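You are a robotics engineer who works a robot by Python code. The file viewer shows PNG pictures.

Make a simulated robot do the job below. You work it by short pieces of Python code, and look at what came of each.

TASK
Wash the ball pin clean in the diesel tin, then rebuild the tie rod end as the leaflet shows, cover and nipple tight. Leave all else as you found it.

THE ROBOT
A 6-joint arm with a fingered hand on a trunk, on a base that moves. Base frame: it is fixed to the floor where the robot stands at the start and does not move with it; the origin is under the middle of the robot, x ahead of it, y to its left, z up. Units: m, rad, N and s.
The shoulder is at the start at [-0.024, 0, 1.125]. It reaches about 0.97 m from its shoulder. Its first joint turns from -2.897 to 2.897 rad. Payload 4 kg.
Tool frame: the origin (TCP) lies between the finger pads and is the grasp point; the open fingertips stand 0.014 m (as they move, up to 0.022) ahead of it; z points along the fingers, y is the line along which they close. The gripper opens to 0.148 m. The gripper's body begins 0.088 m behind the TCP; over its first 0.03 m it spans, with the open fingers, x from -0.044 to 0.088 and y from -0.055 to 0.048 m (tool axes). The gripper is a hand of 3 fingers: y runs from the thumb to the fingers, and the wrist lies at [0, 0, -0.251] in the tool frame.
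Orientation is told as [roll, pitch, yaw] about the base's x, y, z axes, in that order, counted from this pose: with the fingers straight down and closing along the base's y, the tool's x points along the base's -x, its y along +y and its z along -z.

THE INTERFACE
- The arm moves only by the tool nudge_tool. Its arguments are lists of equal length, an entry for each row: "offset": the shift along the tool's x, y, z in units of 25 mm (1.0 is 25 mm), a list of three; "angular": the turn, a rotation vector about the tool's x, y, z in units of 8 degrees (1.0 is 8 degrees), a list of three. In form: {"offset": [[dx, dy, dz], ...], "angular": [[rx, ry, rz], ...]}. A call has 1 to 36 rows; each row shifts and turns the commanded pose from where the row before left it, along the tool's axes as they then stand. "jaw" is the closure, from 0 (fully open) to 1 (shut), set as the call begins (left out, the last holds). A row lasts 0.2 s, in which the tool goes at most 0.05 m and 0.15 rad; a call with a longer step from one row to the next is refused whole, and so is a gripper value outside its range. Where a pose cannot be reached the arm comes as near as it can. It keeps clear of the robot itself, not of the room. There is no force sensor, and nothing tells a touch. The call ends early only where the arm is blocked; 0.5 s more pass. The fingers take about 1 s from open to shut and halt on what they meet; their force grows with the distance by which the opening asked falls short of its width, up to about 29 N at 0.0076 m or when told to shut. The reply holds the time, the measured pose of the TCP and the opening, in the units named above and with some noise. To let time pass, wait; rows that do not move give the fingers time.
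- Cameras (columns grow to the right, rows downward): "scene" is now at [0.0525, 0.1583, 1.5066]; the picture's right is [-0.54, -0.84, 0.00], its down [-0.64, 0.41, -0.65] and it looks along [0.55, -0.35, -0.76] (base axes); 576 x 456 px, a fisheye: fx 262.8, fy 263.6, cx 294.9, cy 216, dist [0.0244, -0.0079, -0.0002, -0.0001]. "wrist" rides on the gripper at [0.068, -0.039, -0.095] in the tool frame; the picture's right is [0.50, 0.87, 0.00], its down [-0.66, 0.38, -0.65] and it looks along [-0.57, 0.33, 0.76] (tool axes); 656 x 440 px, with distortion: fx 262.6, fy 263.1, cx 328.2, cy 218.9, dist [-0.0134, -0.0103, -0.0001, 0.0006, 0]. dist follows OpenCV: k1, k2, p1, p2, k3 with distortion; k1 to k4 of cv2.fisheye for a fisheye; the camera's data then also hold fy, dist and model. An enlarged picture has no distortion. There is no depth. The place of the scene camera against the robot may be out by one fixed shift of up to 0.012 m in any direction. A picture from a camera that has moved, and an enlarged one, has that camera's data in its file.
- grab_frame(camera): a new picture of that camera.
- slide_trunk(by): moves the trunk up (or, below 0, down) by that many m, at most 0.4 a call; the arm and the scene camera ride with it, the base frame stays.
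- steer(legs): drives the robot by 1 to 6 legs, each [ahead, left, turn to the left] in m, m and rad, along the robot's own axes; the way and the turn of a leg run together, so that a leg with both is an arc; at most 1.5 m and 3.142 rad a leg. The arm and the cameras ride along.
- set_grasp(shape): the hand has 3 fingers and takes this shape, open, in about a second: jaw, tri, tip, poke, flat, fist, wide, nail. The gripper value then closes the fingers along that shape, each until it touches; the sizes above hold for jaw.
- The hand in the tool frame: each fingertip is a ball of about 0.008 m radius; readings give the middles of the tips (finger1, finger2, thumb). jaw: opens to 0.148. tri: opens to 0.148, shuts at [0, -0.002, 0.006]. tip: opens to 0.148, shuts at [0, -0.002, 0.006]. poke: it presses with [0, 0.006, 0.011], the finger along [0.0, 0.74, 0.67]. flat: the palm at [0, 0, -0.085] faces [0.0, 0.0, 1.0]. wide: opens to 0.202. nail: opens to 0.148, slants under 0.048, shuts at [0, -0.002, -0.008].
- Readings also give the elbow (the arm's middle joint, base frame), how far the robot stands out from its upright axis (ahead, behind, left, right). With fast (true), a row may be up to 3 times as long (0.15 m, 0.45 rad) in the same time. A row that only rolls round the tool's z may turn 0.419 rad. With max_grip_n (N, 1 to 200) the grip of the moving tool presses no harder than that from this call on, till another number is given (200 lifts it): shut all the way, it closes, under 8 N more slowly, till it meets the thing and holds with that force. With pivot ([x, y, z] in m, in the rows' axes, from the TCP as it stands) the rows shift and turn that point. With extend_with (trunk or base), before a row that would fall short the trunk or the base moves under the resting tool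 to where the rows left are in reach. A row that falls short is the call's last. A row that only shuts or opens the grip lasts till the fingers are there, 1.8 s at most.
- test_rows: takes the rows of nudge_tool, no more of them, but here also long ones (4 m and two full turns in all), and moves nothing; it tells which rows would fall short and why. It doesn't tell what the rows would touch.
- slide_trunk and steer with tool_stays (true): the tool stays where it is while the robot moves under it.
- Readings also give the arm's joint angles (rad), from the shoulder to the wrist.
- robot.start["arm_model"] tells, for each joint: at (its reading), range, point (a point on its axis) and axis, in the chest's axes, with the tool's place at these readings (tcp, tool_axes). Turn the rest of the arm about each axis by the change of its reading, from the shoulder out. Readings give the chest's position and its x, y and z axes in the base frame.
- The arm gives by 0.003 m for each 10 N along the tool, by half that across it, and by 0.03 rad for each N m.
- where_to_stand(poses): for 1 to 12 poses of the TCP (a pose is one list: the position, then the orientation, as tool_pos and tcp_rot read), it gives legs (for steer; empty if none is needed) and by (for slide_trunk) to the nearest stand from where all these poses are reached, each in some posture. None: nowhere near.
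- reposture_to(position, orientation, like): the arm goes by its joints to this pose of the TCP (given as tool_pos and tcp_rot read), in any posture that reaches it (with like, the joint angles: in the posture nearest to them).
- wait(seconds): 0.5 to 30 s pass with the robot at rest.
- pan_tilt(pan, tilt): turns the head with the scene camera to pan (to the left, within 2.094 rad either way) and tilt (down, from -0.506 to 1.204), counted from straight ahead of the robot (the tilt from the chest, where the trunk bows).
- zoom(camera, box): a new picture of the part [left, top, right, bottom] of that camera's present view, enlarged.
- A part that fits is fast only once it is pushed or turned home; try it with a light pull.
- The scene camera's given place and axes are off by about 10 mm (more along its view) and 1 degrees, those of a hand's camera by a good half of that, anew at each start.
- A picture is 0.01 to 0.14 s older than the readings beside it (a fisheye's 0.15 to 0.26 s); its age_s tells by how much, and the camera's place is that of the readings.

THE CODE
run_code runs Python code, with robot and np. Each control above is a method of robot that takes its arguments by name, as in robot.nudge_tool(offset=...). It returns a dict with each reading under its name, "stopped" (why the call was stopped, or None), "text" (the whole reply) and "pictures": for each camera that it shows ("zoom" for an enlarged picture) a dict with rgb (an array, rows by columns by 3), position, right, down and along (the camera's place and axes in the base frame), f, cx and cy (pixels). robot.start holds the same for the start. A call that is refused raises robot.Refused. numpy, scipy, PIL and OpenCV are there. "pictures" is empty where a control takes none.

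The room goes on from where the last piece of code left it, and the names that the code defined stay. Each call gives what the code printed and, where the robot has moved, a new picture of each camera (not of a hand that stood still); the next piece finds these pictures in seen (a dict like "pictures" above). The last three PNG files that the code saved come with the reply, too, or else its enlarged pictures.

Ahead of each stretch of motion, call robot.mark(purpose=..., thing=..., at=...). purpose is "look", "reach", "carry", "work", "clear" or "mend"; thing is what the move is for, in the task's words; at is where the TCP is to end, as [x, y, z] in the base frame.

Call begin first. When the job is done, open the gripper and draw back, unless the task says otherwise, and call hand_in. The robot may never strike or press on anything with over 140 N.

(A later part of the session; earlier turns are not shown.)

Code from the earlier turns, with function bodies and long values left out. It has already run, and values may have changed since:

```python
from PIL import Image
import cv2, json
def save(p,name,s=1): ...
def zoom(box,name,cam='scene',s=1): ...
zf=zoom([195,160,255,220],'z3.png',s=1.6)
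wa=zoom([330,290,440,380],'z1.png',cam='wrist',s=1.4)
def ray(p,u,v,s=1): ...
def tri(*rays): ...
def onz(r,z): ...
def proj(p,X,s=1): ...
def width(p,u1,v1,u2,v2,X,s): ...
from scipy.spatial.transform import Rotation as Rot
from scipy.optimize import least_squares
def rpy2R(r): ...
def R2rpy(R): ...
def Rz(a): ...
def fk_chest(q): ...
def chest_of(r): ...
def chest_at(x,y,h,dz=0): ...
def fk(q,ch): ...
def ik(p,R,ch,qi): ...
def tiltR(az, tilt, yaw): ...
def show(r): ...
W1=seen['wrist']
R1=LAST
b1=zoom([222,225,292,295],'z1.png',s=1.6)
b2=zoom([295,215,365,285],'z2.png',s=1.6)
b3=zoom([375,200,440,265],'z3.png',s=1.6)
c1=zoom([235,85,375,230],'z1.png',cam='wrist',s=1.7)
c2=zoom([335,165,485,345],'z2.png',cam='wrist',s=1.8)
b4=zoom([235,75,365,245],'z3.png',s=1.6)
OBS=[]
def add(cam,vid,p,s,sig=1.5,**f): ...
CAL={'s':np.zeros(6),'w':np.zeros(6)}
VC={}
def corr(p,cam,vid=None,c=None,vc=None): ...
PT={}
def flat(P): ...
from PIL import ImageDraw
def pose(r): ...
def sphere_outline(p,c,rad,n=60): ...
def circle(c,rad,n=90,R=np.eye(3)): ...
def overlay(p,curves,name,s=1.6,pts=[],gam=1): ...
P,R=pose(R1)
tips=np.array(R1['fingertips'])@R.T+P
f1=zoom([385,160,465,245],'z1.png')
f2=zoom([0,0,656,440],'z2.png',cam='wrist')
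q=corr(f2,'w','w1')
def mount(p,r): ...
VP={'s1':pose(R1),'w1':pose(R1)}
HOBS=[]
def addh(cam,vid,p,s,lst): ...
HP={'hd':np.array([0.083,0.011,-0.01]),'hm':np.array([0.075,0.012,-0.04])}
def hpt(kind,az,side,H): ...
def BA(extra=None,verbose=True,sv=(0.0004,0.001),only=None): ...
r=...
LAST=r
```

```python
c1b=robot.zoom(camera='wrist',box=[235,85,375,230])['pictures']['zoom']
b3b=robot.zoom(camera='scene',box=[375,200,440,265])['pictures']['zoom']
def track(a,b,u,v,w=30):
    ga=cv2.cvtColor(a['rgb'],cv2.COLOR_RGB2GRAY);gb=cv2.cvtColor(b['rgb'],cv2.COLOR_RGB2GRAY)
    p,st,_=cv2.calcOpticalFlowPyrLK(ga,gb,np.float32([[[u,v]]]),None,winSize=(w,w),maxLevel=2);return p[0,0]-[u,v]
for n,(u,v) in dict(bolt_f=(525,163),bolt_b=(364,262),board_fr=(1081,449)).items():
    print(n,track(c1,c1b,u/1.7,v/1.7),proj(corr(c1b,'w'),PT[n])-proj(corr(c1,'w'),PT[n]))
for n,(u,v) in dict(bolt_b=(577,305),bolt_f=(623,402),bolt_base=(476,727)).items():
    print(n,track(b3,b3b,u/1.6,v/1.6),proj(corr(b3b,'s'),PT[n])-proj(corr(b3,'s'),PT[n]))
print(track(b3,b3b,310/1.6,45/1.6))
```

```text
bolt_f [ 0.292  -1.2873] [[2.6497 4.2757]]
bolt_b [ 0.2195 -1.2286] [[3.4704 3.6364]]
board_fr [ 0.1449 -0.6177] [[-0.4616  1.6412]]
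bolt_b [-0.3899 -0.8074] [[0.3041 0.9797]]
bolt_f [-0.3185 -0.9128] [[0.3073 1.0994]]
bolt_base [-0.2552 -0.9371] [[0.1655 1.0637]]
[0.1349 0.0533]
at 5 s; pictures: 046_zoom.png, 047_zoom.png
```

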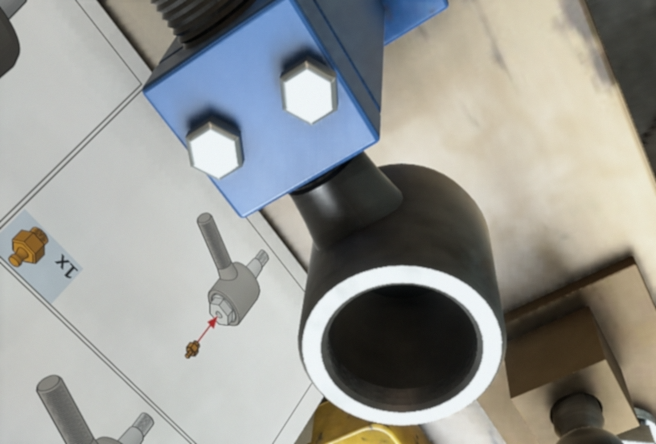

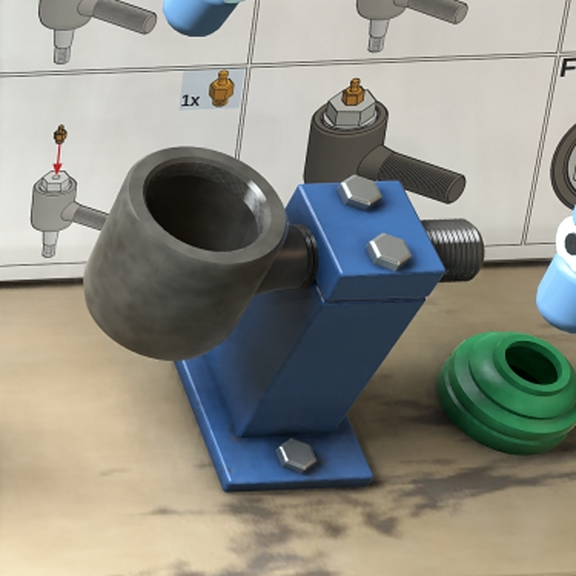

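```python
sp,cp=0.6547,0.7559
MP=np.array([0.0676,-0.039,-0.095]);MR=np.array([[0.5,0.8660,0],[-0.8660*cp,0.5*cp,-sp],[-0.8660*sp,0.5*sp,cp]]).T
MR=Rot.from_matrix(MR).as_matrix()
def tool_from_cam(p):
    Rm=Rot.from_matrix(np.stack([p['right'],p['down'],p['along']],1)).as_matrix();R=Rm@MR.T
    return p['position']-R@MP,R
def at_tool(p,P,R):
    q=dict(p);Rm=R@MR;q.update(position=P+R@MP,right=Rm[:,0],down=Rm[:,1],along=Rm[:,2]);return q
def wt(p): return corr(at_tool(p,np.zeros(3),np.eye(3)),'w')   # wrist picture, in the tool frame
VP['w1']=tool_from_cam(f2);VP['s1']=(np.array([0.6138,-0.3995,1.0424]),rpy2R([0.001,0,0.545]))
OBS[:]=[o for o in OBS if o[6]!='hous']
BA(flat,sv=(0.001,0.0015),only=['ball','board_fl','board_fr','bolt_f','lab_tl'])
# tin rim
add('s','s1',b4,1.6,sig=2,tin_fl=(187,824),tin_fr=(441,821),tin_bl=(199,698),tin_br=(435,695))
add('s','s0',zf,1.6,sig=3,tin_fl=(235,645),tin_fr=(803,425),tin_br=(645,205),tin_bl=(98,408))
add('w','w1',c2,1.8,sig=3,tin_fr=(432,592),tin_fl=(551,742),tin_bl=(358,786))
BA(flat,sv=(0.001,0.0015),only=['tin_fl','tin_fr','tin_bl','tin_br'])
q=corr(zf,'s','s0')
def onx(r,x): o,d=r;return o+d*(x-o[0])/d[0]
rim=onz(ray(q,380,297,1.6),PT['tin_fl'][2]);print('rim back',rim,'level',onx(ray(q,395,352,1.6),rim[0]-0.001),onx(ray(q,395,365,1.6),rim[0]-0.001))
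CMD=[VP['s1'][0].copy(),VP['s1'][1].copy()]
from scipy.interpolate import CubicSpline,PchipInterpolator
def plan(wps,v=0.035,w=0.12,ease=True,nmin=2,start=None):
    P0,Rs=start or CMD
    Ps=[P0]+[np.array(a,float) for a,b in wps];Rl=[Rs]
    for a,b in wps: Rl.append(Rl[-1] if b is None else (rpy2R(b) if np.ndim(b)==1 else b))
    rv=[Rot.from_matrix(Rl[i].T@Rl[i+1]).as_rotvec() for i in range(len(wps))]
    L=np.array([max(np.linalg.norm(Ps[i+1]-Ps[i])/v,np.linalg.norm(rv[i])/w,1e-3) for i in range(len(wps))]);T=np.r_[0,np.cumsum(L)]
    sp_=PchipInterpolator(T,np.array(Ps)) if len(wps)>1 else (lambda t:Ps[0]+(Ps[1]-Ps[0])*t/T[1])
    n=max(nmin,int(np.ceil(T[-1]+(2 if ease else 0))))
    wv=np.ones(n)
    if ease: wv=np.minimum(1,np.minimum(np.arange(n)+.7,np.arange(n)[::-1]+.7)/2.2)
    ts=np.cumsum(wv)/wv.sum()*T[-1];out=[]
    for t in ts:
        i=min(np.searchsorted(T,t-1e-9)-1,len(wps)-1);i=max(i,0)
        out.append((np.array(sp_(min(t,T[-1]))),Rl[i]@Rot.from_rotvec(rv[i]*(t-T[i])/L[i]).as_matrix()))
    return out
def rows(path,start=None):
    P,R=start or CMD;off=[];ang=[]
    for p,r in path:
        off.append((R.T@(p-P)/0.025).tolist());ang.append((Rot.from_matrix(R.T@r).as_rotvec()/np.radians(8)).tolist());P,R=p,r
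    return off,ang
HIST=[]
def run(path,**kw):
    global LAST
    off,ang=rows(path);r=robot.nudge_tool(offset=off,angular=ang,**kw);LAST=r
    CMD[0],CMD[1]=path[-1][0].copy(),path[-1][1].copy()
    P,R=pose(r);e=P-CMD[0];er=Rot.from_matrix(R@CMD[1].T).as_rotvec();HIST.append((CMD[0].copy(),CMD[1].copy(),r))
    print('t',r['time'],'stopped',r['stopped'],'cmd',CMD[0],R2rpy(CMD[1]).round(3),'err mm',(e*1000).round(1),'mrad',(er*1000).round(0),'gap',r['finger_gap'],'q',r['joint angles'])
    if r['stopped']: print(r['text'])
    return r
def go(wps,v=0.035,w=0.12,ease=True,nmin=2,**kw): return run(plan(wps,v,w,ease,nmin),**kw)
def hold(n=1,**kw): return run([(CMD[0].copy(),CMD[1].copy())]*n,**kw)
def test(path):
    off,ang=rows(path);print(robot.test_rows(offset=off,angular=ang)['text'])
RS=rpy2R([-np.radians(70),0,0]);B=PT['ball'].copy()
pre=B-RS[:,2]*0.045
path=plan([([0.614,-0.23,1.025],[-0.75,0,0.2]),(pre-RS[:,2]*0.02+[0,0,0.012],[-1.17,0,0.01]),(pre,RS)])
print(len(path));test(path)
for p,r in path: print(p,R2rpy(r))
```

```text
outlier w0 lab_bl [-3.347   3.2855]
  hand w1 tip 270 [22.9125 11.8309]
rms 0.5509659871459857
{'s': array([-0.0047,  0.0088,  0.0224,  0.001 ,  0.0044, -0.0013]), 'w': array([ 0.0039, -0.0062,  0.0003, -0.0159,  0.0004,  0.001 ])} 
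 {'s': array([0.0033, 0.0025, 0.0025, 0.0032, 0.0042, 0.0024]), 'w': array([0.0004, 0.0008, 0.0013, 0.0025, 0.0026, 0.0024])} {'hd': array([ 0.0784,  0.0088, -0.017 ]), 'hm': array([ 0.0665,  0.0097, -0.049 ])}
board_fl [0.5595 0.1392 0.8302] [1.5 1.8 1.7]
lab_tl [0.6926 0.0573 0.8694] [1.7 1.6 1.9]
ball [ 0.6154 -0.2248  0.9045] [1.  0.8 1.5]
board_fr [ 0.5688 -0.257   0.8299] [1.  0.9 1.7]
bolt_f [ 0.6224 -0.4181  0.9439] [0.9 0.8 1.5]
  outlier w0 lab_bl [-3.3312  3.2171]
  hand w1 tip 270 [22.8811 11.8585]
rms 0.5685796664257163
{'s': array([-0.0045,  0.0084,  0.0226,  0.0005,  0.0044, -0.0012]), 'w': array([ 0.0039, -0.0062,  0.0003, -0.016 ,  0.0003,  0.0011])} 
 {'s': array([0.0032, 0.0025, 0.0025, 0.0032, 0.0041, 0.0024]), 'w': array([0.0004, 0.0007, 0.0013, 0.0025, 0.0026, 0.0024])} {'hd': array([ 0.0784,  0.0089, -0.017 ]), 'hm': array([ 0.0665,  0.0097, -0.0491])}
tin_fl [0.6975 0.0837 0.8824] [1.9 1.8 2.1]
tin_fr [ 0.6964 -0.0672  0.881 ] [1.6 1.4 1.9]
tin_bl [0.7983 0.0838 0.8827] [2.3 1.9 2.2]
tin_br [ 0.7995 -0.0694  0.8814] [5.8 2.  5.1]
rim back [0.8004 0.0061 0.8824] level [0.7994 0.0066 0.864 ] [0.7994 0.0076 0.8598]
14
every row is in reach
fingertips at the last pose, as now bent (base frame): [[0.545, -0.174, 0.879], [0.687, -0.174, 0.879], [0.616, -0.216, 0.995]]
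[ 0.6138 -0.3907  1.0424] [-0.0315  0.0054  0.5306]
[ 0.6138 -0.37    1.042 ] [-0.1106  0.0166  0.4949]
[ 0.6138 -0.3442  1.0409] [-0.2136  0.0268  0.4475]
[ 0.6138 -0.3197  1.0392] [-0.317   0.0321  0.3994]
[ 0.6139 -0.2964  1.0368] [-0.4205  0.0324  0.351 ]
[ 0.6139 -0.2743  1.0338] [-0.5239  0.0276  0.3028]
[ 0.6139 -0.2535  1.0302] [-0.6269  0.018   0.2553]
[ 0.614  -0.2338  1.0259] [-0.7293  0.0035  0.2092]
[ 0.6142 -0.2137  1.0168] [-0.832   0.0063  0.1631]
[ 0.6146 -0.1922  0.9969] [-0.935   0.0099  0.1164]
[ 0.615  -0.1741  0.9712] [-1.0381  0.0086  0.0695]
[ 0.6153 -0.1643  0.9454] [-1.141   0.0026  0.023 ]
[ 0.6153 -0.1726  0.9275] [-1.2014  0.0001  0.0039]
[ 0.6153 -0.1825  0.92  ] [-1.2217  0.      0.    ]
at 5 s; pictures: scene, wrist
```

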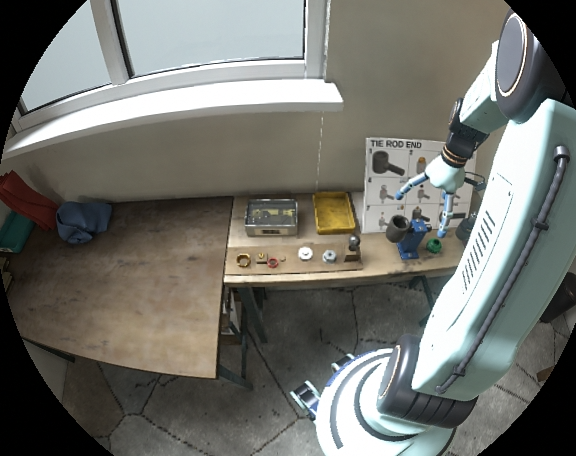

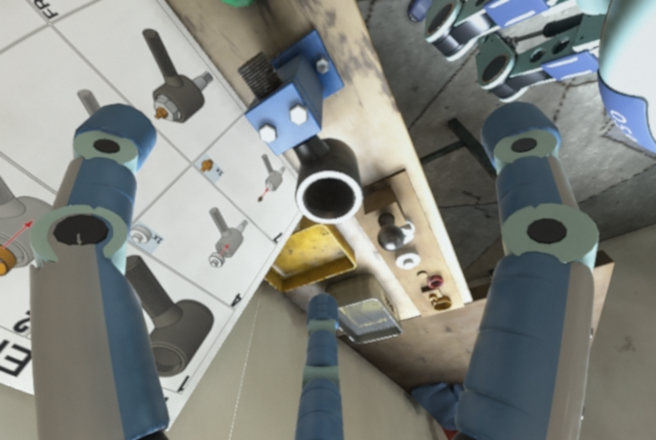

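```python
robot.mark(purpose='reach',thing='ball pin',at=B.tolist())
r=run(path,jaw=0.6);show(r)
d1=zoom([180,90,480,350],'z1.png',cam='wrist',s=1.7)
d2=zoom([270,170,390,290],'z2.png',s=1.5)
```

```text
t 7.9 stopped None cmd [ 0.6153 -0.1825  0.92  ] [-1.222  0.     0.   ] err mm [ 1.   0.2 -3.8] mrad [ 3. -2.  5.] gap 0.0593 q [-0.068, 0.819, 0.0, 1.826, -0.894, 1.447, -0.293]
stopped None t 7.9 pos [0.6163, -0.1823, 0.9162] rot [-1.219, -0.002, 0.005] gap 0.0593
q [-0.068, 0.819, 0.0, 1.826, -0.894, 1.447, -0.293] base [0.2407, -0.216, 0.546] chest [0.1928, -0.2422, 1.1288]
tips [[0.0327, 0.0196, 0.0065], [-0.0319, 0.0188, 0.0064], [-0.0002, -0.0371, 0.0054]]
at 8 s; pictures: scene, wrist, z1.png, z2.png
```

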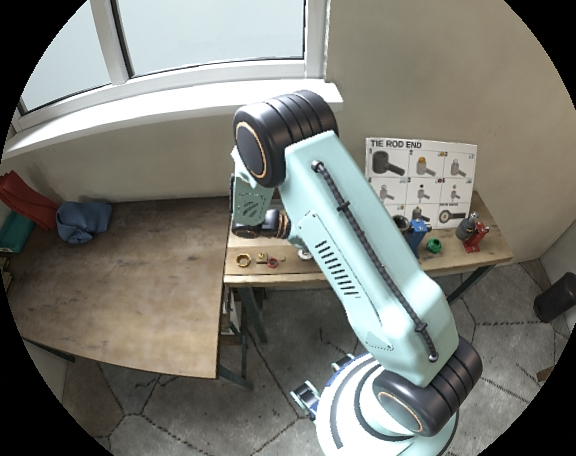

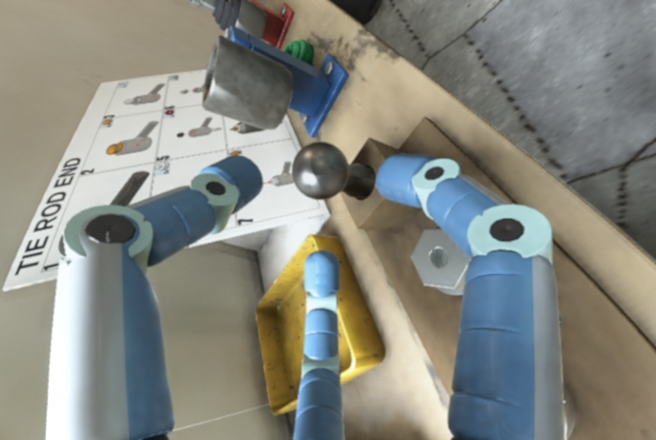

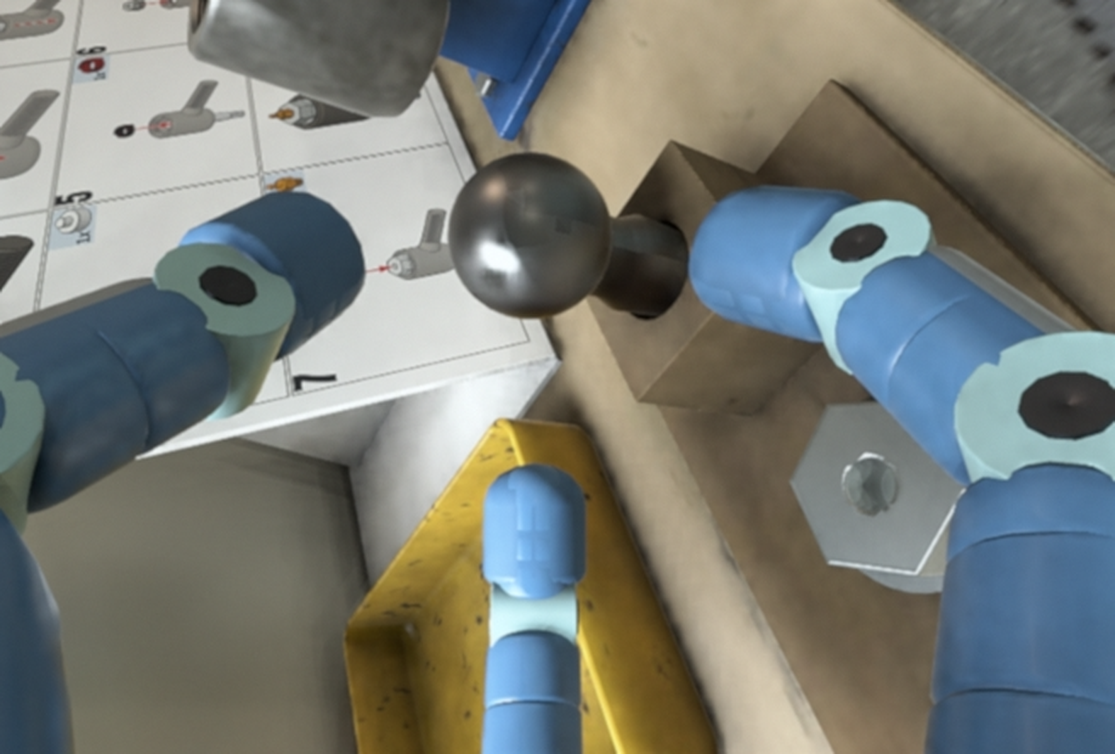

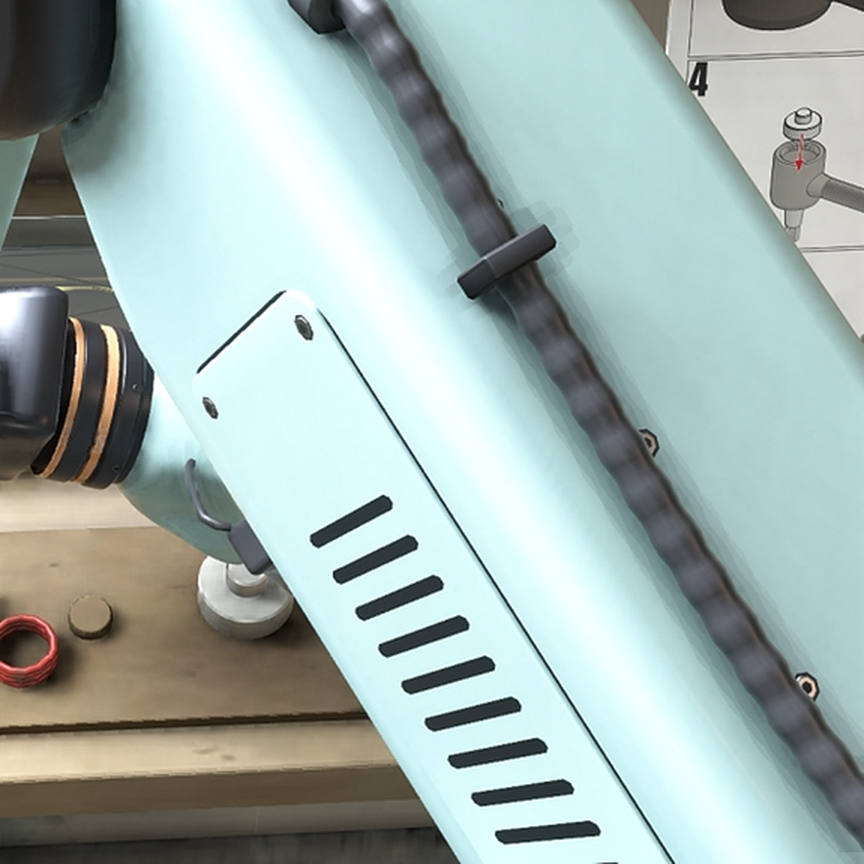

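```python
from scipy.ndimage import map_coordinates,gaussian_filter
def edges(p,curve,rng=4,pol=0,mask=None,sm=1.0,minc=3):
    img=gaussian_filter(p['rgb'].astype(float),(sm,sm,0))
    uv=proj(p,curve);t=np.gradient(uv,axis=0);t/=np.linalg.norm(t,axis=1)[:,None]+1e-9
    n=np.stack([t[:,1],-t[:,0]],1)
    if np.mean(np.sum(n*(uv-uv.mean(0)),1))<0: n=-n
    ss=np.arange(-rng-1,rng+1.01,0.25);out=[]
    H,W=img.shape[:2]
    for i in range(len(uv)):
        if mask is not None and not mask(i,uv[i]): continue
        if not(rng+2<uv[i,0]<W-rng-2 and rng+2<uv[i,1]<H-rng-2): continue
        xy=uv[i]+ss[:,None]*n[i]
        pr=np.stack([map_coordinates(img[...,c],[xy[:,1],xy[:,0]],order=3,prefilter=False) for c in range(3)],1)
        g=np.gradient(pr,0.25,axis=0)
        m=np.linalg.norm(g,axis=1)/1.73 if pol==0 else pol*g.mean(1)
        j=np.argmax(m[4:-4])+4
        if m[j]<minc or j in(4,len(m)-5): continue
        dj=0.5*(m[j-1]-m[j+1])/(m[j-1]-2*m[j]+m[j+1]-1e-9)
        out.append((i,uv[i]+(ss[j]+dj*0.25)*n[i],n[i]))
    return out
def fitcurve(items,x0,rngs=(6,3,2),prior=None):
    # items: (pic, gen(x)->3D points, polarity, mask)
    x=np.array(x0,float)
    for rng in rngs:
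        E=[edges(p,g(x),rng,pol,m) for p,g,pol,m in items]
        def f(y):
            res=[]
            for (p,g,_,_),e in zip(items,E):
                if not e: continue
                uv=proj(p,g(y));i=[a[0] for a in e]
                res.append(np.sum((uv[i]-np.array([a[1] for a in e]))*np.array([a[2] for a in e]),1))
            if prior: res.append(np.atleast_1d(prior(y)))
            return np.concatenate(res)
        s=least_squares(f,x,loss='cauchy',f_scale=0.6,x_scale=0.001);x=s.x
    return x,[len(e) for e in E],float(np.median(np.abs(s.fun)))
add('w','w2',d1,1.7,sig=2,ball=(530,235),blk_fr=(671,141),blk_bl=(639,400),board_fr=(833,80),cov=(869,483))
VP['w2']=tool_from_cam(d1);R2=LAST
HP['hd6']=np.array([0.042,0.009,-0.014])
addh('w','w2',d1,1.7,[('hd6',270,1,228,285,3),('hd6',30,-1,858,242,3)])
BA(flat,sv=(0.001,0.0015),only=['ball','board_fl','board_fr','bolt_f','cov','blk_fr'])
print(VC['w2'],VP['w2'][0],R2['tool_pos'])
q=wt(d1)
x0=np.r_[VP['w2'][1].T@(PT['ball']-VP['w2'][0]),0.0165]
x,n,e=fitcurve([(q,lambda x:sphere_outline(q,x[:3],x[3]),0,None)],x0,prior=lambda x:(x[3]-0.0165)/0.00001);print(x0,x,n,e)
overlay(q,[sphere_outline(q,x[:3],x[3])],'z1.png',s=1.7)
for p_,cam,vid in((b2,'s','s1'),(c2,'w','w1'),(d1,'w','w2')):
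    qq=corr(p_,cam,vid);D=np.linalg.norm(PT['ball']-qq['position']);u=(PT['ball']-qq['position'])/D
    print(fitcurve([(qq,lambda x:sphere_outline(qq,x[:3],x[3]),0,None)],np.r_[PT['ball'],0.0165],prior=lambda x:((x[:3]-PT['ball'])@u)/0.00001))
```

```text
outlier w0 lab_bl [-3.2845  3.2751]
  hand w1 tip 270 [22.6971 14.6377]
  hand s1 tip 30 [-4.0437 -6.708 ]
  hand s1 tip 270 [9.0737 1.5297]
  hand w2 hd6 270 [ -0.0114 -20.6643]
  hand w2 hd6 30 [ 0.0114 20.7031]
rms 0.8047070628315315
{'s': array([-0.0052,  0.0082,  0.0222, -0.0007,  0.0048, -0.0009]), 'w': array([ 0.0039, -0.0066,  0.0005, -0.0146,  0.0001,  0.0026])} 
 {'s': array([0.003 , 0.0024, 0.0025, 0.0031, 0.0039, 0.0023]), 'w': array([0.0004, 0.0006, 0.0012, 0.0022, 0.0025, 0.0023])} {'hd': array([ 0.0786,  0.0091, -0.0165]), 'hm': array([ 0.0667,  0.0099, -0.0486]), 'hd6': array([ 0.0668, -0.1386,  0.1665])}
board_fl [0.56   0.14   0.8286] [1.5 1.6 1.2]
ball [ 0.6156 -0.2248  0.9032] [0.8 0.8 1. ]
board_fr [ 0.5689 -0.257   0.8283] [0.8 0.8 1.1]
blk_fr [ 0.5948 -0.2466  0.8681] [0.8 0.8 1.1]
cov [ 0.6092 -0.1617  0.85  ] [1.3 1.  1.8]
bolt_f [ 0.6226 -0.4185  0.9425] [0.7 0.7 1.1]
[-0.001  -0.0001  0.0001  0.0002 -0.0004 -0.    ] [ 0.6153 -0.1821  0.9167] [0.6163, -0.1823, 0.9162]
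[-0.0002 -0.0019  0.0447  0.0165] [ 0.0011 -0.0014  0.0422  0.0165] [60] 0.13388137496400696
(array([ 0.6155, -0.2244,  0.903 ,  0.0168]), [59], 0.21543708610242118)
(array([ 0.6158, -0.2249,  0.903 ,  0.0166]), [55], 0.18154766350788226)
(array([ 0.616 , -0.2245,  0.9031,  0.0168]), [59], 0.13001711504435792)
at 8 s; pictures: z1.png
```

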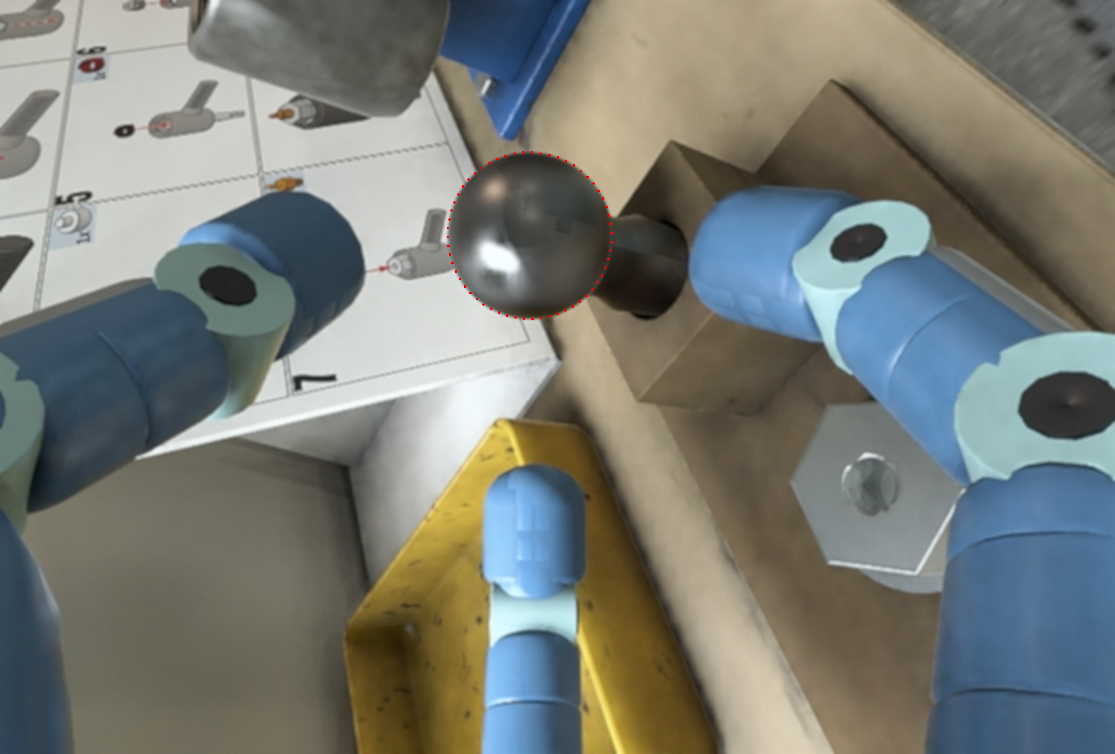

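```python
HOBS[:]=[h for h in HOBS if h[6]!='hd6'];HP.pop('hd6')
BA(flat,sv=(0.001,0.0015),only=['ball'])
G_side=CMD[0]+CMD[1]@np.array([0.0001,-0.0015,0.039])
r=go([(G_side,None)],v=0.015)
d3=zoom([180,90,480,350],'z1.png',cam='wrist',s=1.7)
q=wt(d3)
x,n,e=fitcurve([(q,lambda x:sphere_outline(q,x[:3],x[3]),0,None)],[0,0,0.005,0.0168],prior=lambda x:(x[3]-0.0168)/0.00001);print(x,n,e)
overlay(q,[sphere_outline(q,x[:3],x[3])],'z1.png',s=1.7);print(r['fingertips'])
```

```text
outlier w0 lab_bl [-3.2865  3.2867]
  hand w1 tip 270 [23.0492 14.3025]
  hand s1 tip 30 [-4.1037 -6.646 ]
  hand s1 tip 270 [9.4891 2.0108]
rms 0.5676802058333787
{'s': array([-0.0049,  0.0088,  0.0221, -0.0002,  0.0044, -0.0019]), 'w': array([ 0.0038, -0.0066,  0.0004, -0.0149,  0.0004,  0.001 ])} 
 {'s': array([0.003 , 0.0024, 0.0025, 0.0031, 0.0039, 0.0023]), 'w': array([0.0004, 0.0006, 0.0012, 0.0022, 0.0025, 0.0023])} {'hd': array([ 0.0786,  0.0091, -0.0165]), 'hm': array([ 0.0667,  0.01  , -0.0486])}
ball [ 0.6155 -0.2247  0.9033] [0.8 0.8 1. ]
t 9.2 stopped None cmd [ 0.6152 -0.2197  0.908 ] [-1.222  0.     0.   ] err mm [ 0.2  1.6 -1.1] mrad [3. 0. 5.] gap 0.0593 q [-0.005, 0.817, 0.0, 1.888, -0.953, 1.389, -0.26]
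[-0.0006  0.0031  0.0076  0.0168] [58] 0.12055050203257053
[[0.0327, 0.0196, 0.0065], [-0.0319, 0.0188, 0.0064], [-0.0002, -0.0371, 0.0054]]
at 9 s; pictures: scene, wrist, z1.png
```

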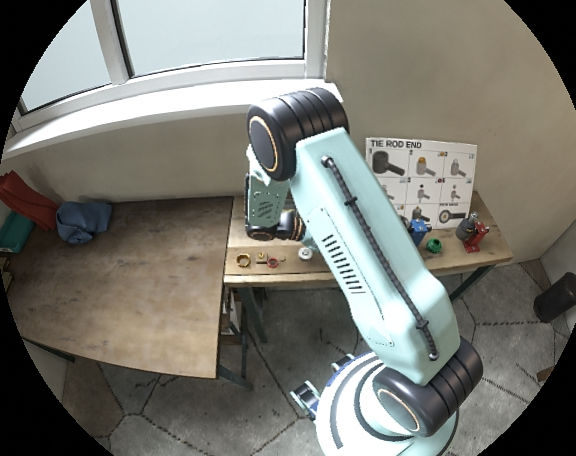

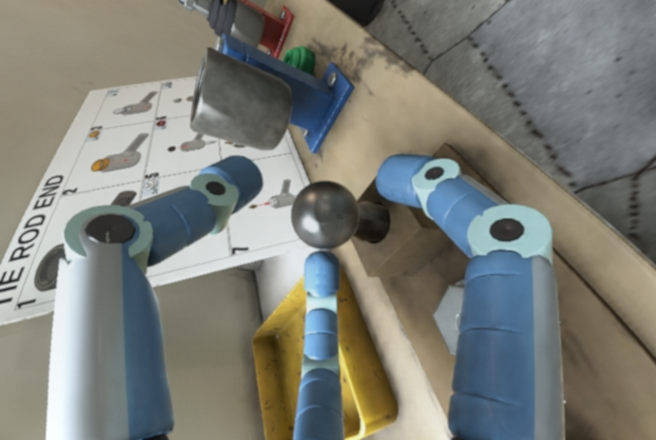

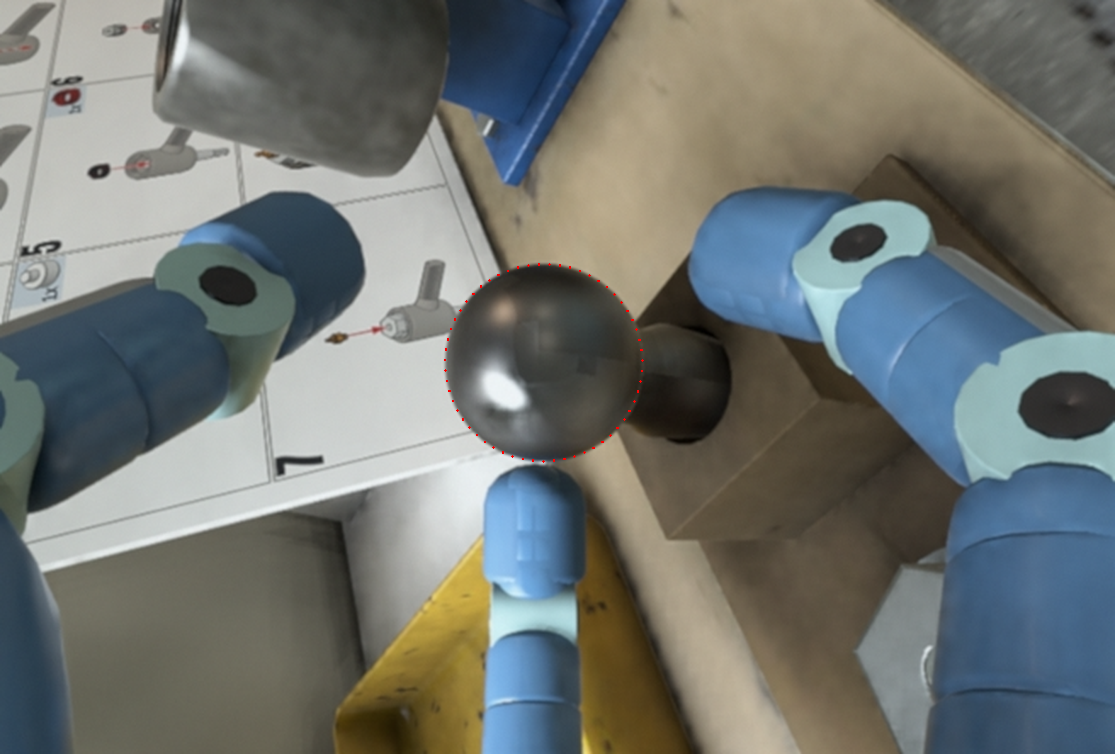

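```python
def ball_in_tool(name='z1.png',x0=[0,0,0.005],box=[180,90,480,350]):
    p=robot.zoom(camera='wrist',box=box)['pictures']['zoom'];q=wt(p)
    x,n,e=fitcurve([(q,lambda x:sphere_outline(q,x[:3],x[3]),0,None)],list(x0)+[0.0168],rngs=(10,5,2),prior=lambda x:(x[3]-0.0168)/0.00001);print('ball in tool',x,n,e)
    overlay(q,[sphere_outline(q,x[:3],x[3])],name,s=1.7);return x[:3],p
r=go([(CMD[0]+CMD[1]@np.array([-0.0003,0.0025,0.003]),None)],ease=False,nmin=1)
ball_in_tool()
r=hold(1,jaw=1.0,max_grip_n=20);print(r['fingertips'])
G_side=CMD[0].copy()
xb,d4=ball_in_tool('z2.png')
```

```text
t 9.9 stopped None cmd [ 0.6155 -0.2217  0.9047] [-1.222  0.     0.   ] err mm [0.2 0.3 0.3] mrad [ 3. -2.  5.] gap 0.0593 q [0.0, 0.822, 0.0, 1.892, -0.96, 1.382, -0.255]
ball in tool [-0.0002  0.0013  0.0033  0.0168] [54] 0.14056814021182146
t 11.6 stopped None cmd [ 0.6155 -0.2217  0.9047] [-1.222  0.     0.   ] err mm [0.3 0.1 0.2] mrad [ 3. -2.  5.] gap 0.0298 q [0.0, 0.824, 0.0, 1.892, -0.96, 1.382, -0.255]
[[0.019, 0.0109, 0.0053], [-0.0208, 0.0121, 0.0059], [-0.0003, -0.0194, 0.005]]
ball in tool [0.0002 0.0014 0.0022 0.0168] [48] 0.19451381730539724
at 12 s; pictures: scene, wrist, z1.png, z2.png
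```

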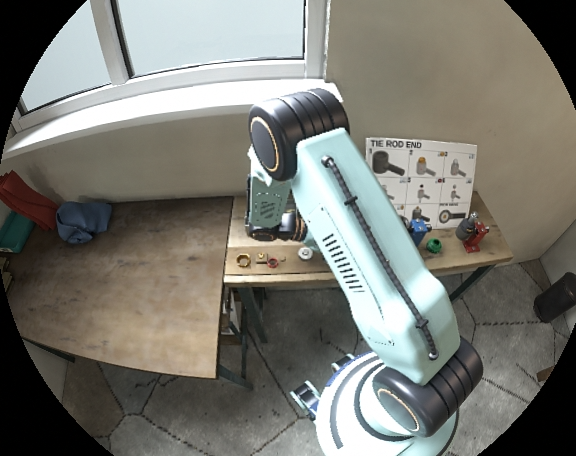

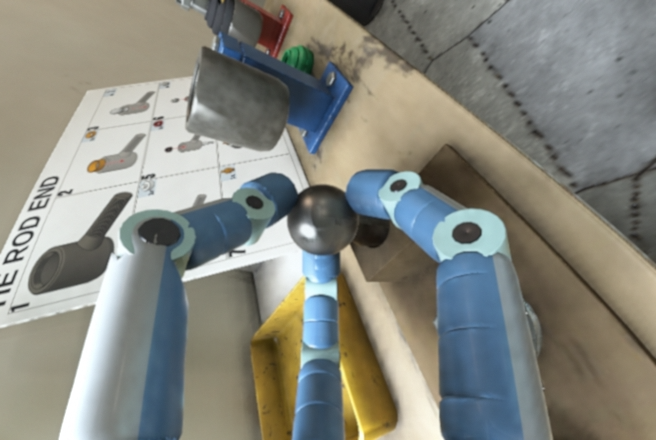

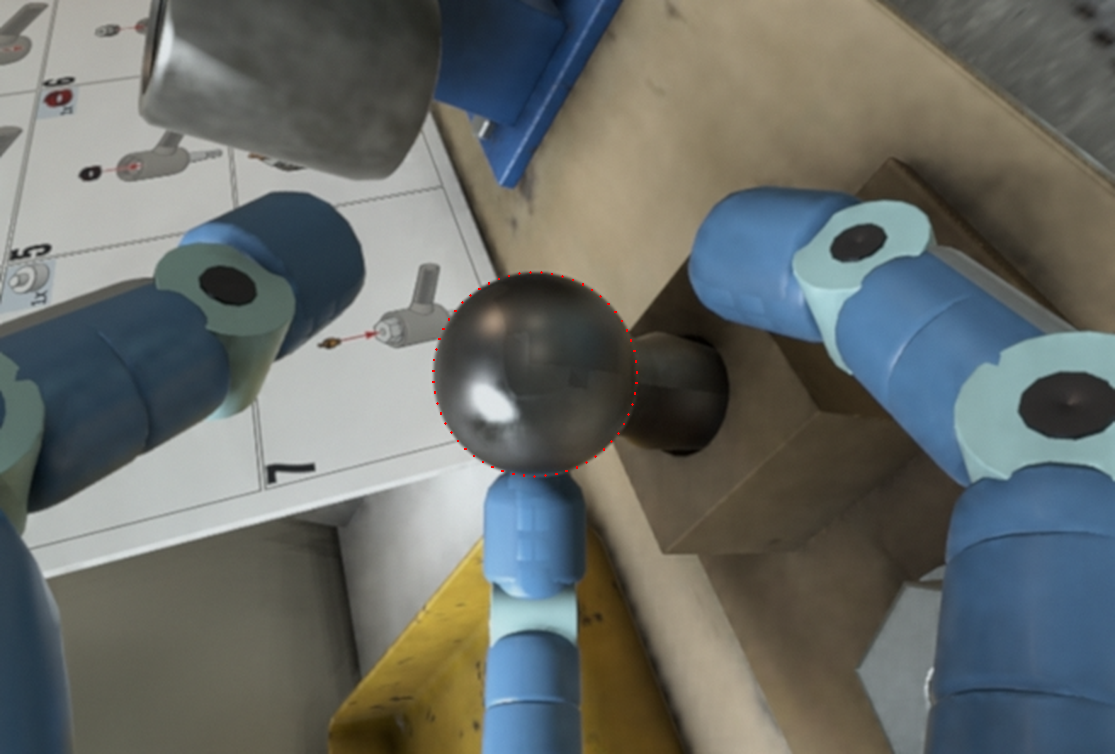

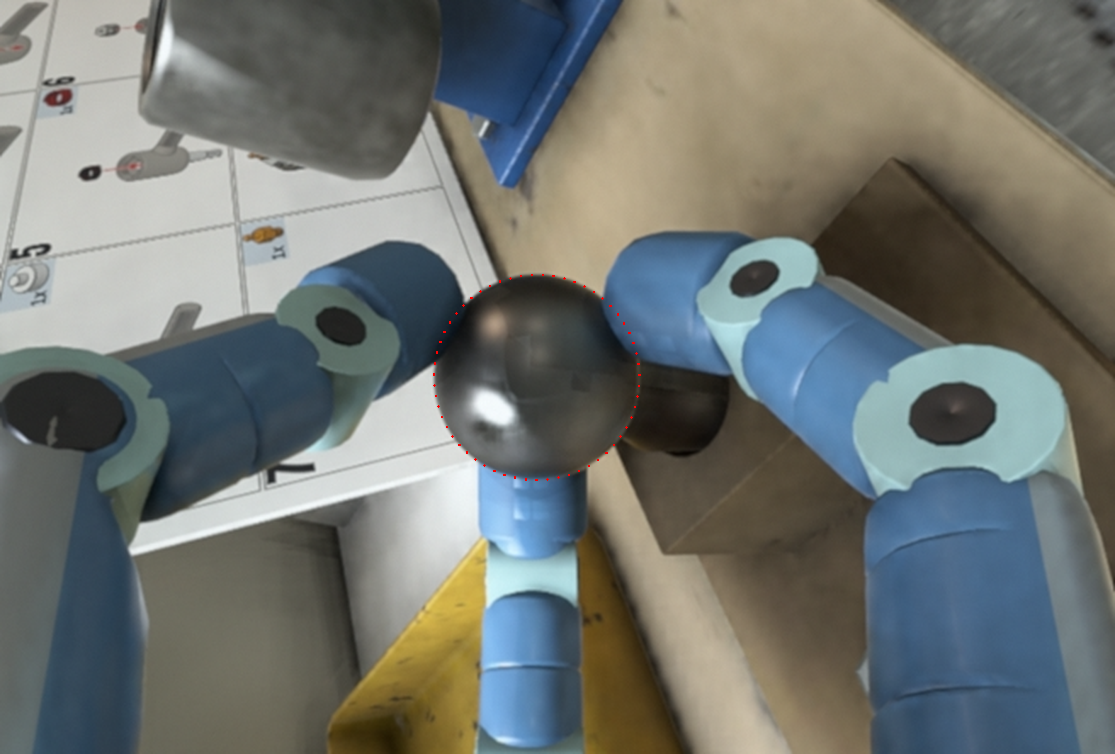

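```python
robot.mark(purpose='carry',thing='ball pin',at=[0.745,-0.02,0.91])
r=go([(G_side+[0,0,0.065],None)],v=0.018);print(r['fingertips'])
xb,d5=ball_in_tool('z1.png',box=[230,110,530,330])
```

```text
t 13.3 stopped None cmd [ 0.6155 -0.2217  0.9697] [-1.222  0.     0.   ] err mm [ 0.3 -0.8 -1.5] mrad [ 3. -2.  5.] gap 0.0297 q [0.002, 0.668, 0.0, 1.944, -0.948, 1.44, -0.34]
[[0.019, 0.0109, 0.0053], [-0.0204, 0.0122, 0.0056], [-0.0001, -0.019, 0.0052]]
ball in tool [0.0003 0.0022 0.0016 0.0168] [52] 0.1596208687784509
at 13 s; pictures: scene, wrist, z1.png
```

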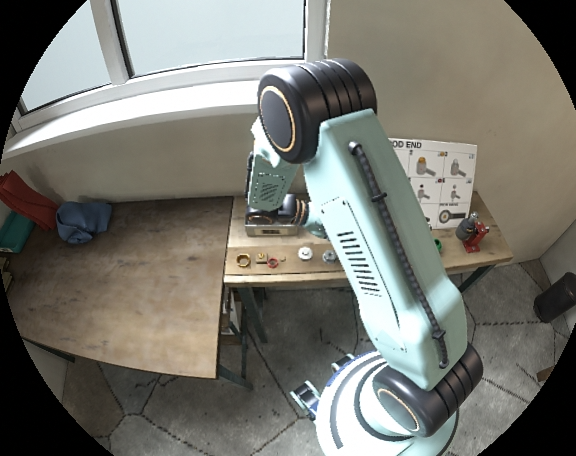

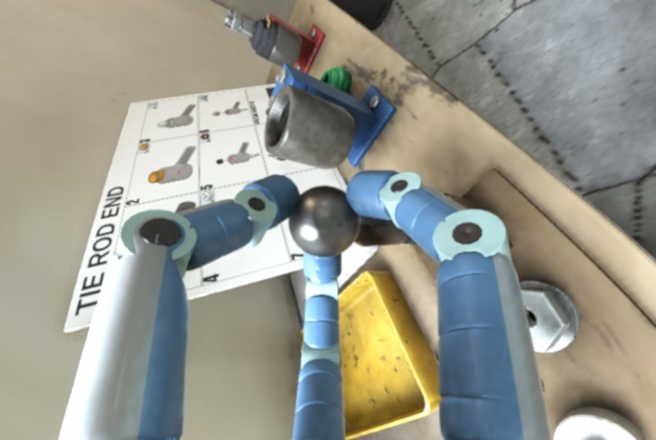

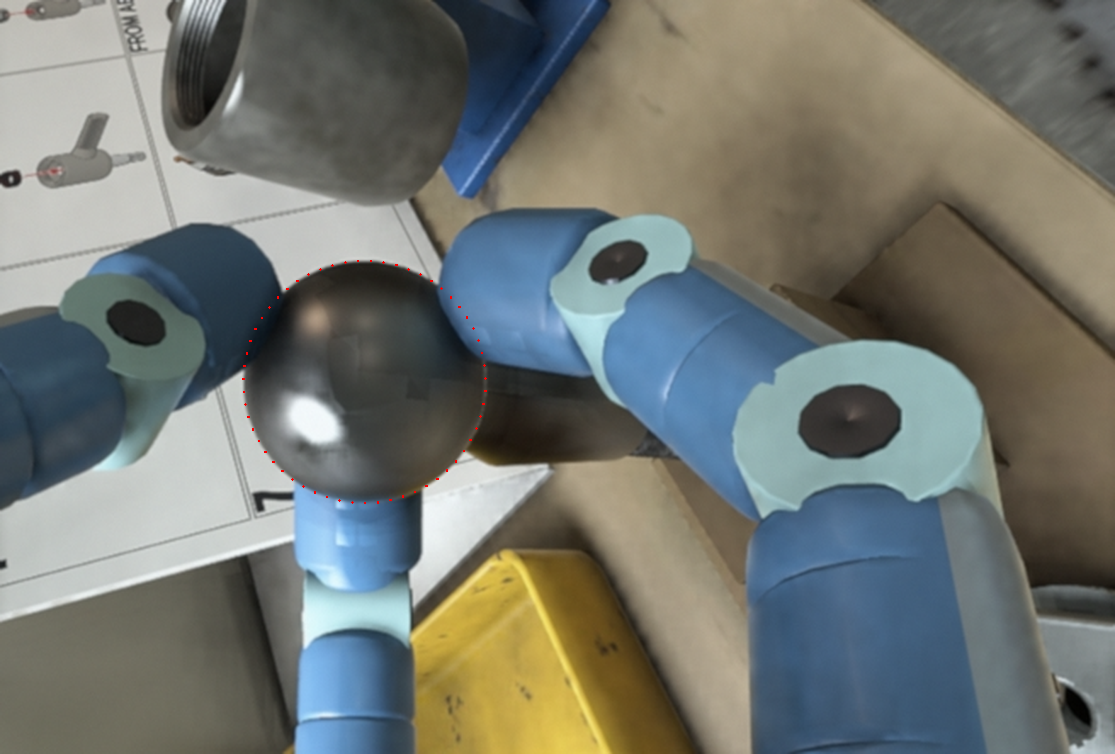

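```python
def hub(p,u,v,s,az,side,w):
    q=wt(p);o,d=ray(q,u,v,s);a=np.radians(az);n=np.array([-np.sin(a),np.cos(a),0]);X=o+d*(side*w-o@n)/(d@n)
    return np.array([X@[np.cos(a),np.sin(a),0],X[2]])
print('gap30 f1 d',hub(d5,617,261,1.7,30,-1,0.0091),'m',hub(d5,850,420,1.7,30,-1,0.01),'thumb d',hub(d5,136,321,1.7,270,1,0.0091))
print('hub outer',hub(d5,982,420,1.7,30,-1,0.01),hub(d5,692,240,1.7,30,-1,0.0091))
print('gap30 thumb m',hub(d4,64,410,1.7,270,1,0.01))
print('gap59 f1 d',hub(d3,858,242,1.7,30,-1,0.0091),'m',hub(d3,1068,405,1.7,30,-1,0.01))
q=wt(d5);pd_=np.array([0,np.sin(np.radians(70)),np.cos(np.radians(70))]);print(pd_, CMD[1].T@[0,0,-1])
Rp=np.stack([[1,0,0],np.cross(pd_,[1,0,0]),pd_],1)
overlay(q,[circle(xb+pd_*l,rr,40,Rp) for l,rr in((0.026,0.011),(0.055,0.009),(0.075,0.007))],'z1.png',s=1.7,gam=0.6)
# tin: inner walls from the first pictures
q=corr(b4,'s','s1');zr=0.8805
for u,v in [(320,697),(315,819),(194,760),(438,760)]: print(onz(ray(q,u,v,1.6),zr))
print('tin foot',onx(ray(q,320,882,1.6),0.691))
q=corr(b1,'s','s1');print('board bottom',onx(ray(q,55,660,1.6),PT['board_fl'][0]),PT['board_fl'],PT['tin_fl'],PT['lab_tl'])
```

```text
gap30 f1 d [ 0.0397 -0.0104] m [ 0.0521 -0.0419] thumb d [ 0.0309 -0.0152]
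hub outer [ 0.0596 -0.0457] [ 0.0475 -0.0122]
gap30 thumb m [ 0.0525 -0.0415]
gap59 f1 d [ 0.0523 -0.0118] m [ 0.0601 -0.0449]
[0.     0.9397 0.342 ] [0.     0.9397 0.342 ]
[0.8012 0.007  0.8805]
[0.6986 0.0071 0.8805]
[0.7479 0.0843 0.8805]
[ 0.7442 -0.0684  0.8805]
tin foot [0.691  0.0072 0.8267]
board bottom [0.5594 0.1407 0.8231] [0.5594 0.1399 0.8286] [0.6978 0.0845 0.8807] [0.6927 0.0578 0.8678]
at 13 s; pictures: z1.png
```

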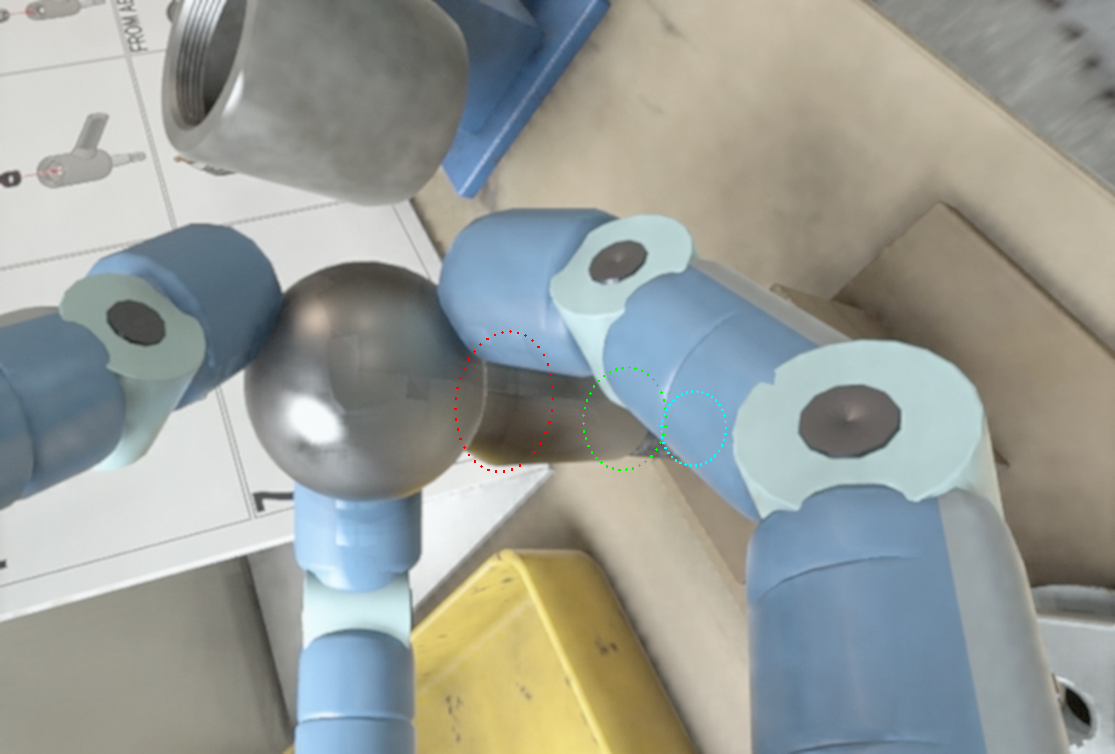

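```python
def rrect(x,n=30):
    cx,cy,z,hx,hy,rc,a=x;pts=[]
    for k,(sx,sy) in enumerate([(1,1),(-1,1),(-1,-1),(1,-1)]):
        t=np.linspace(k*np.pi/2,(k+1)*np.pi/2,8)
        arc=np.stack([sx*(hx-rc)+rc*np.cos(t),sy*(hy-rc)+rc*np.sin(t)],1);pts.append(arc)
    out=[]
    for k in range(4):
        out.append(pts[k]);out.append(np.linspace(pts[k][-1],pts[(k+1)%4][0],n)[1:-1])
    o=np.concatenate(out);return np.c_[o,np.zeros(len(o))]@Rz(a).T+[cx,cy,z]
pics=[(corr(zf,'s','s0'),1.6,[(235,645),(400,580),(600,505),(790,432),(803,410),(740,310),(670,220),(630,206),(500,253),(300,325),(130,388),(97,415),(150,520),(210,625)]),
(corr(c2,'w','w1'),1.8,[(300,624),(400,595),(430,592),(480,650),(530,710),(552,738),(500,755),(400,779),(355,786),(300,742)]),
(corr(wa,'w','w0'),1.4,[(150,424),(300,458),(430,489),(446,500),(380,540),(300,580),(200,567)]),
(corr(b1,'s','s1'),1.6,[(335,5),(360,17),(600,12),(900,7)])]
def f(x):
    res=[]
    C=rrect(x,200)
    for q,s,pts in pics:
        uv=proj(q,C,s)
        for pt in pts:
            d=uv-pt;i=np.argmin((d**2).sum(1));t=uv[(i+1)%len(uv)]-uv[i-1];t/=np.linalg.norm(t);res.append(d[i]@[t[1],-t[0]])
    return res
s=least_squares(f,[0.748,0.008,0.881,0.054,0.08,0.01,0],x_scale=0.001,diff_step=1e-4);TIN=s.x;print(TIN,np.round(s.fun,1))
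overlay(pics[0][0],[rrect(TIN),rrect(TIN-[0,0,0.019,0.001,0.001,0,0]),rrect(TIN-[0,0,0.057,0,0,0,0])],'z1.png')
overlay(corr(b4,'s','s1'),[rrect(TIN),rrect(TIN-[0,0,0.019,0.001,0.001,0,0])],'z2.png',s=2.4)
```

```text
[ 0.7482  0.0082  0.8807  0.0532  0.0792  0.011  -0.004 ] [ 0.2 -8.2 -2.9  1.  -3.8  1.9  1.6 -0.2 -1.5  0.5  0.5 -0.4 -0.6 -0.7 -1.1  0.1 -0.3 -2.8 -0.   1.1 -2.4 -0.8 -0.1  0.7  0.8  2.8  3.1  1.1  0.7
 -0.   0.9  0.9  3.7  2.4  2.2]
at 13 s; pictures: z1.png, z2.png
```

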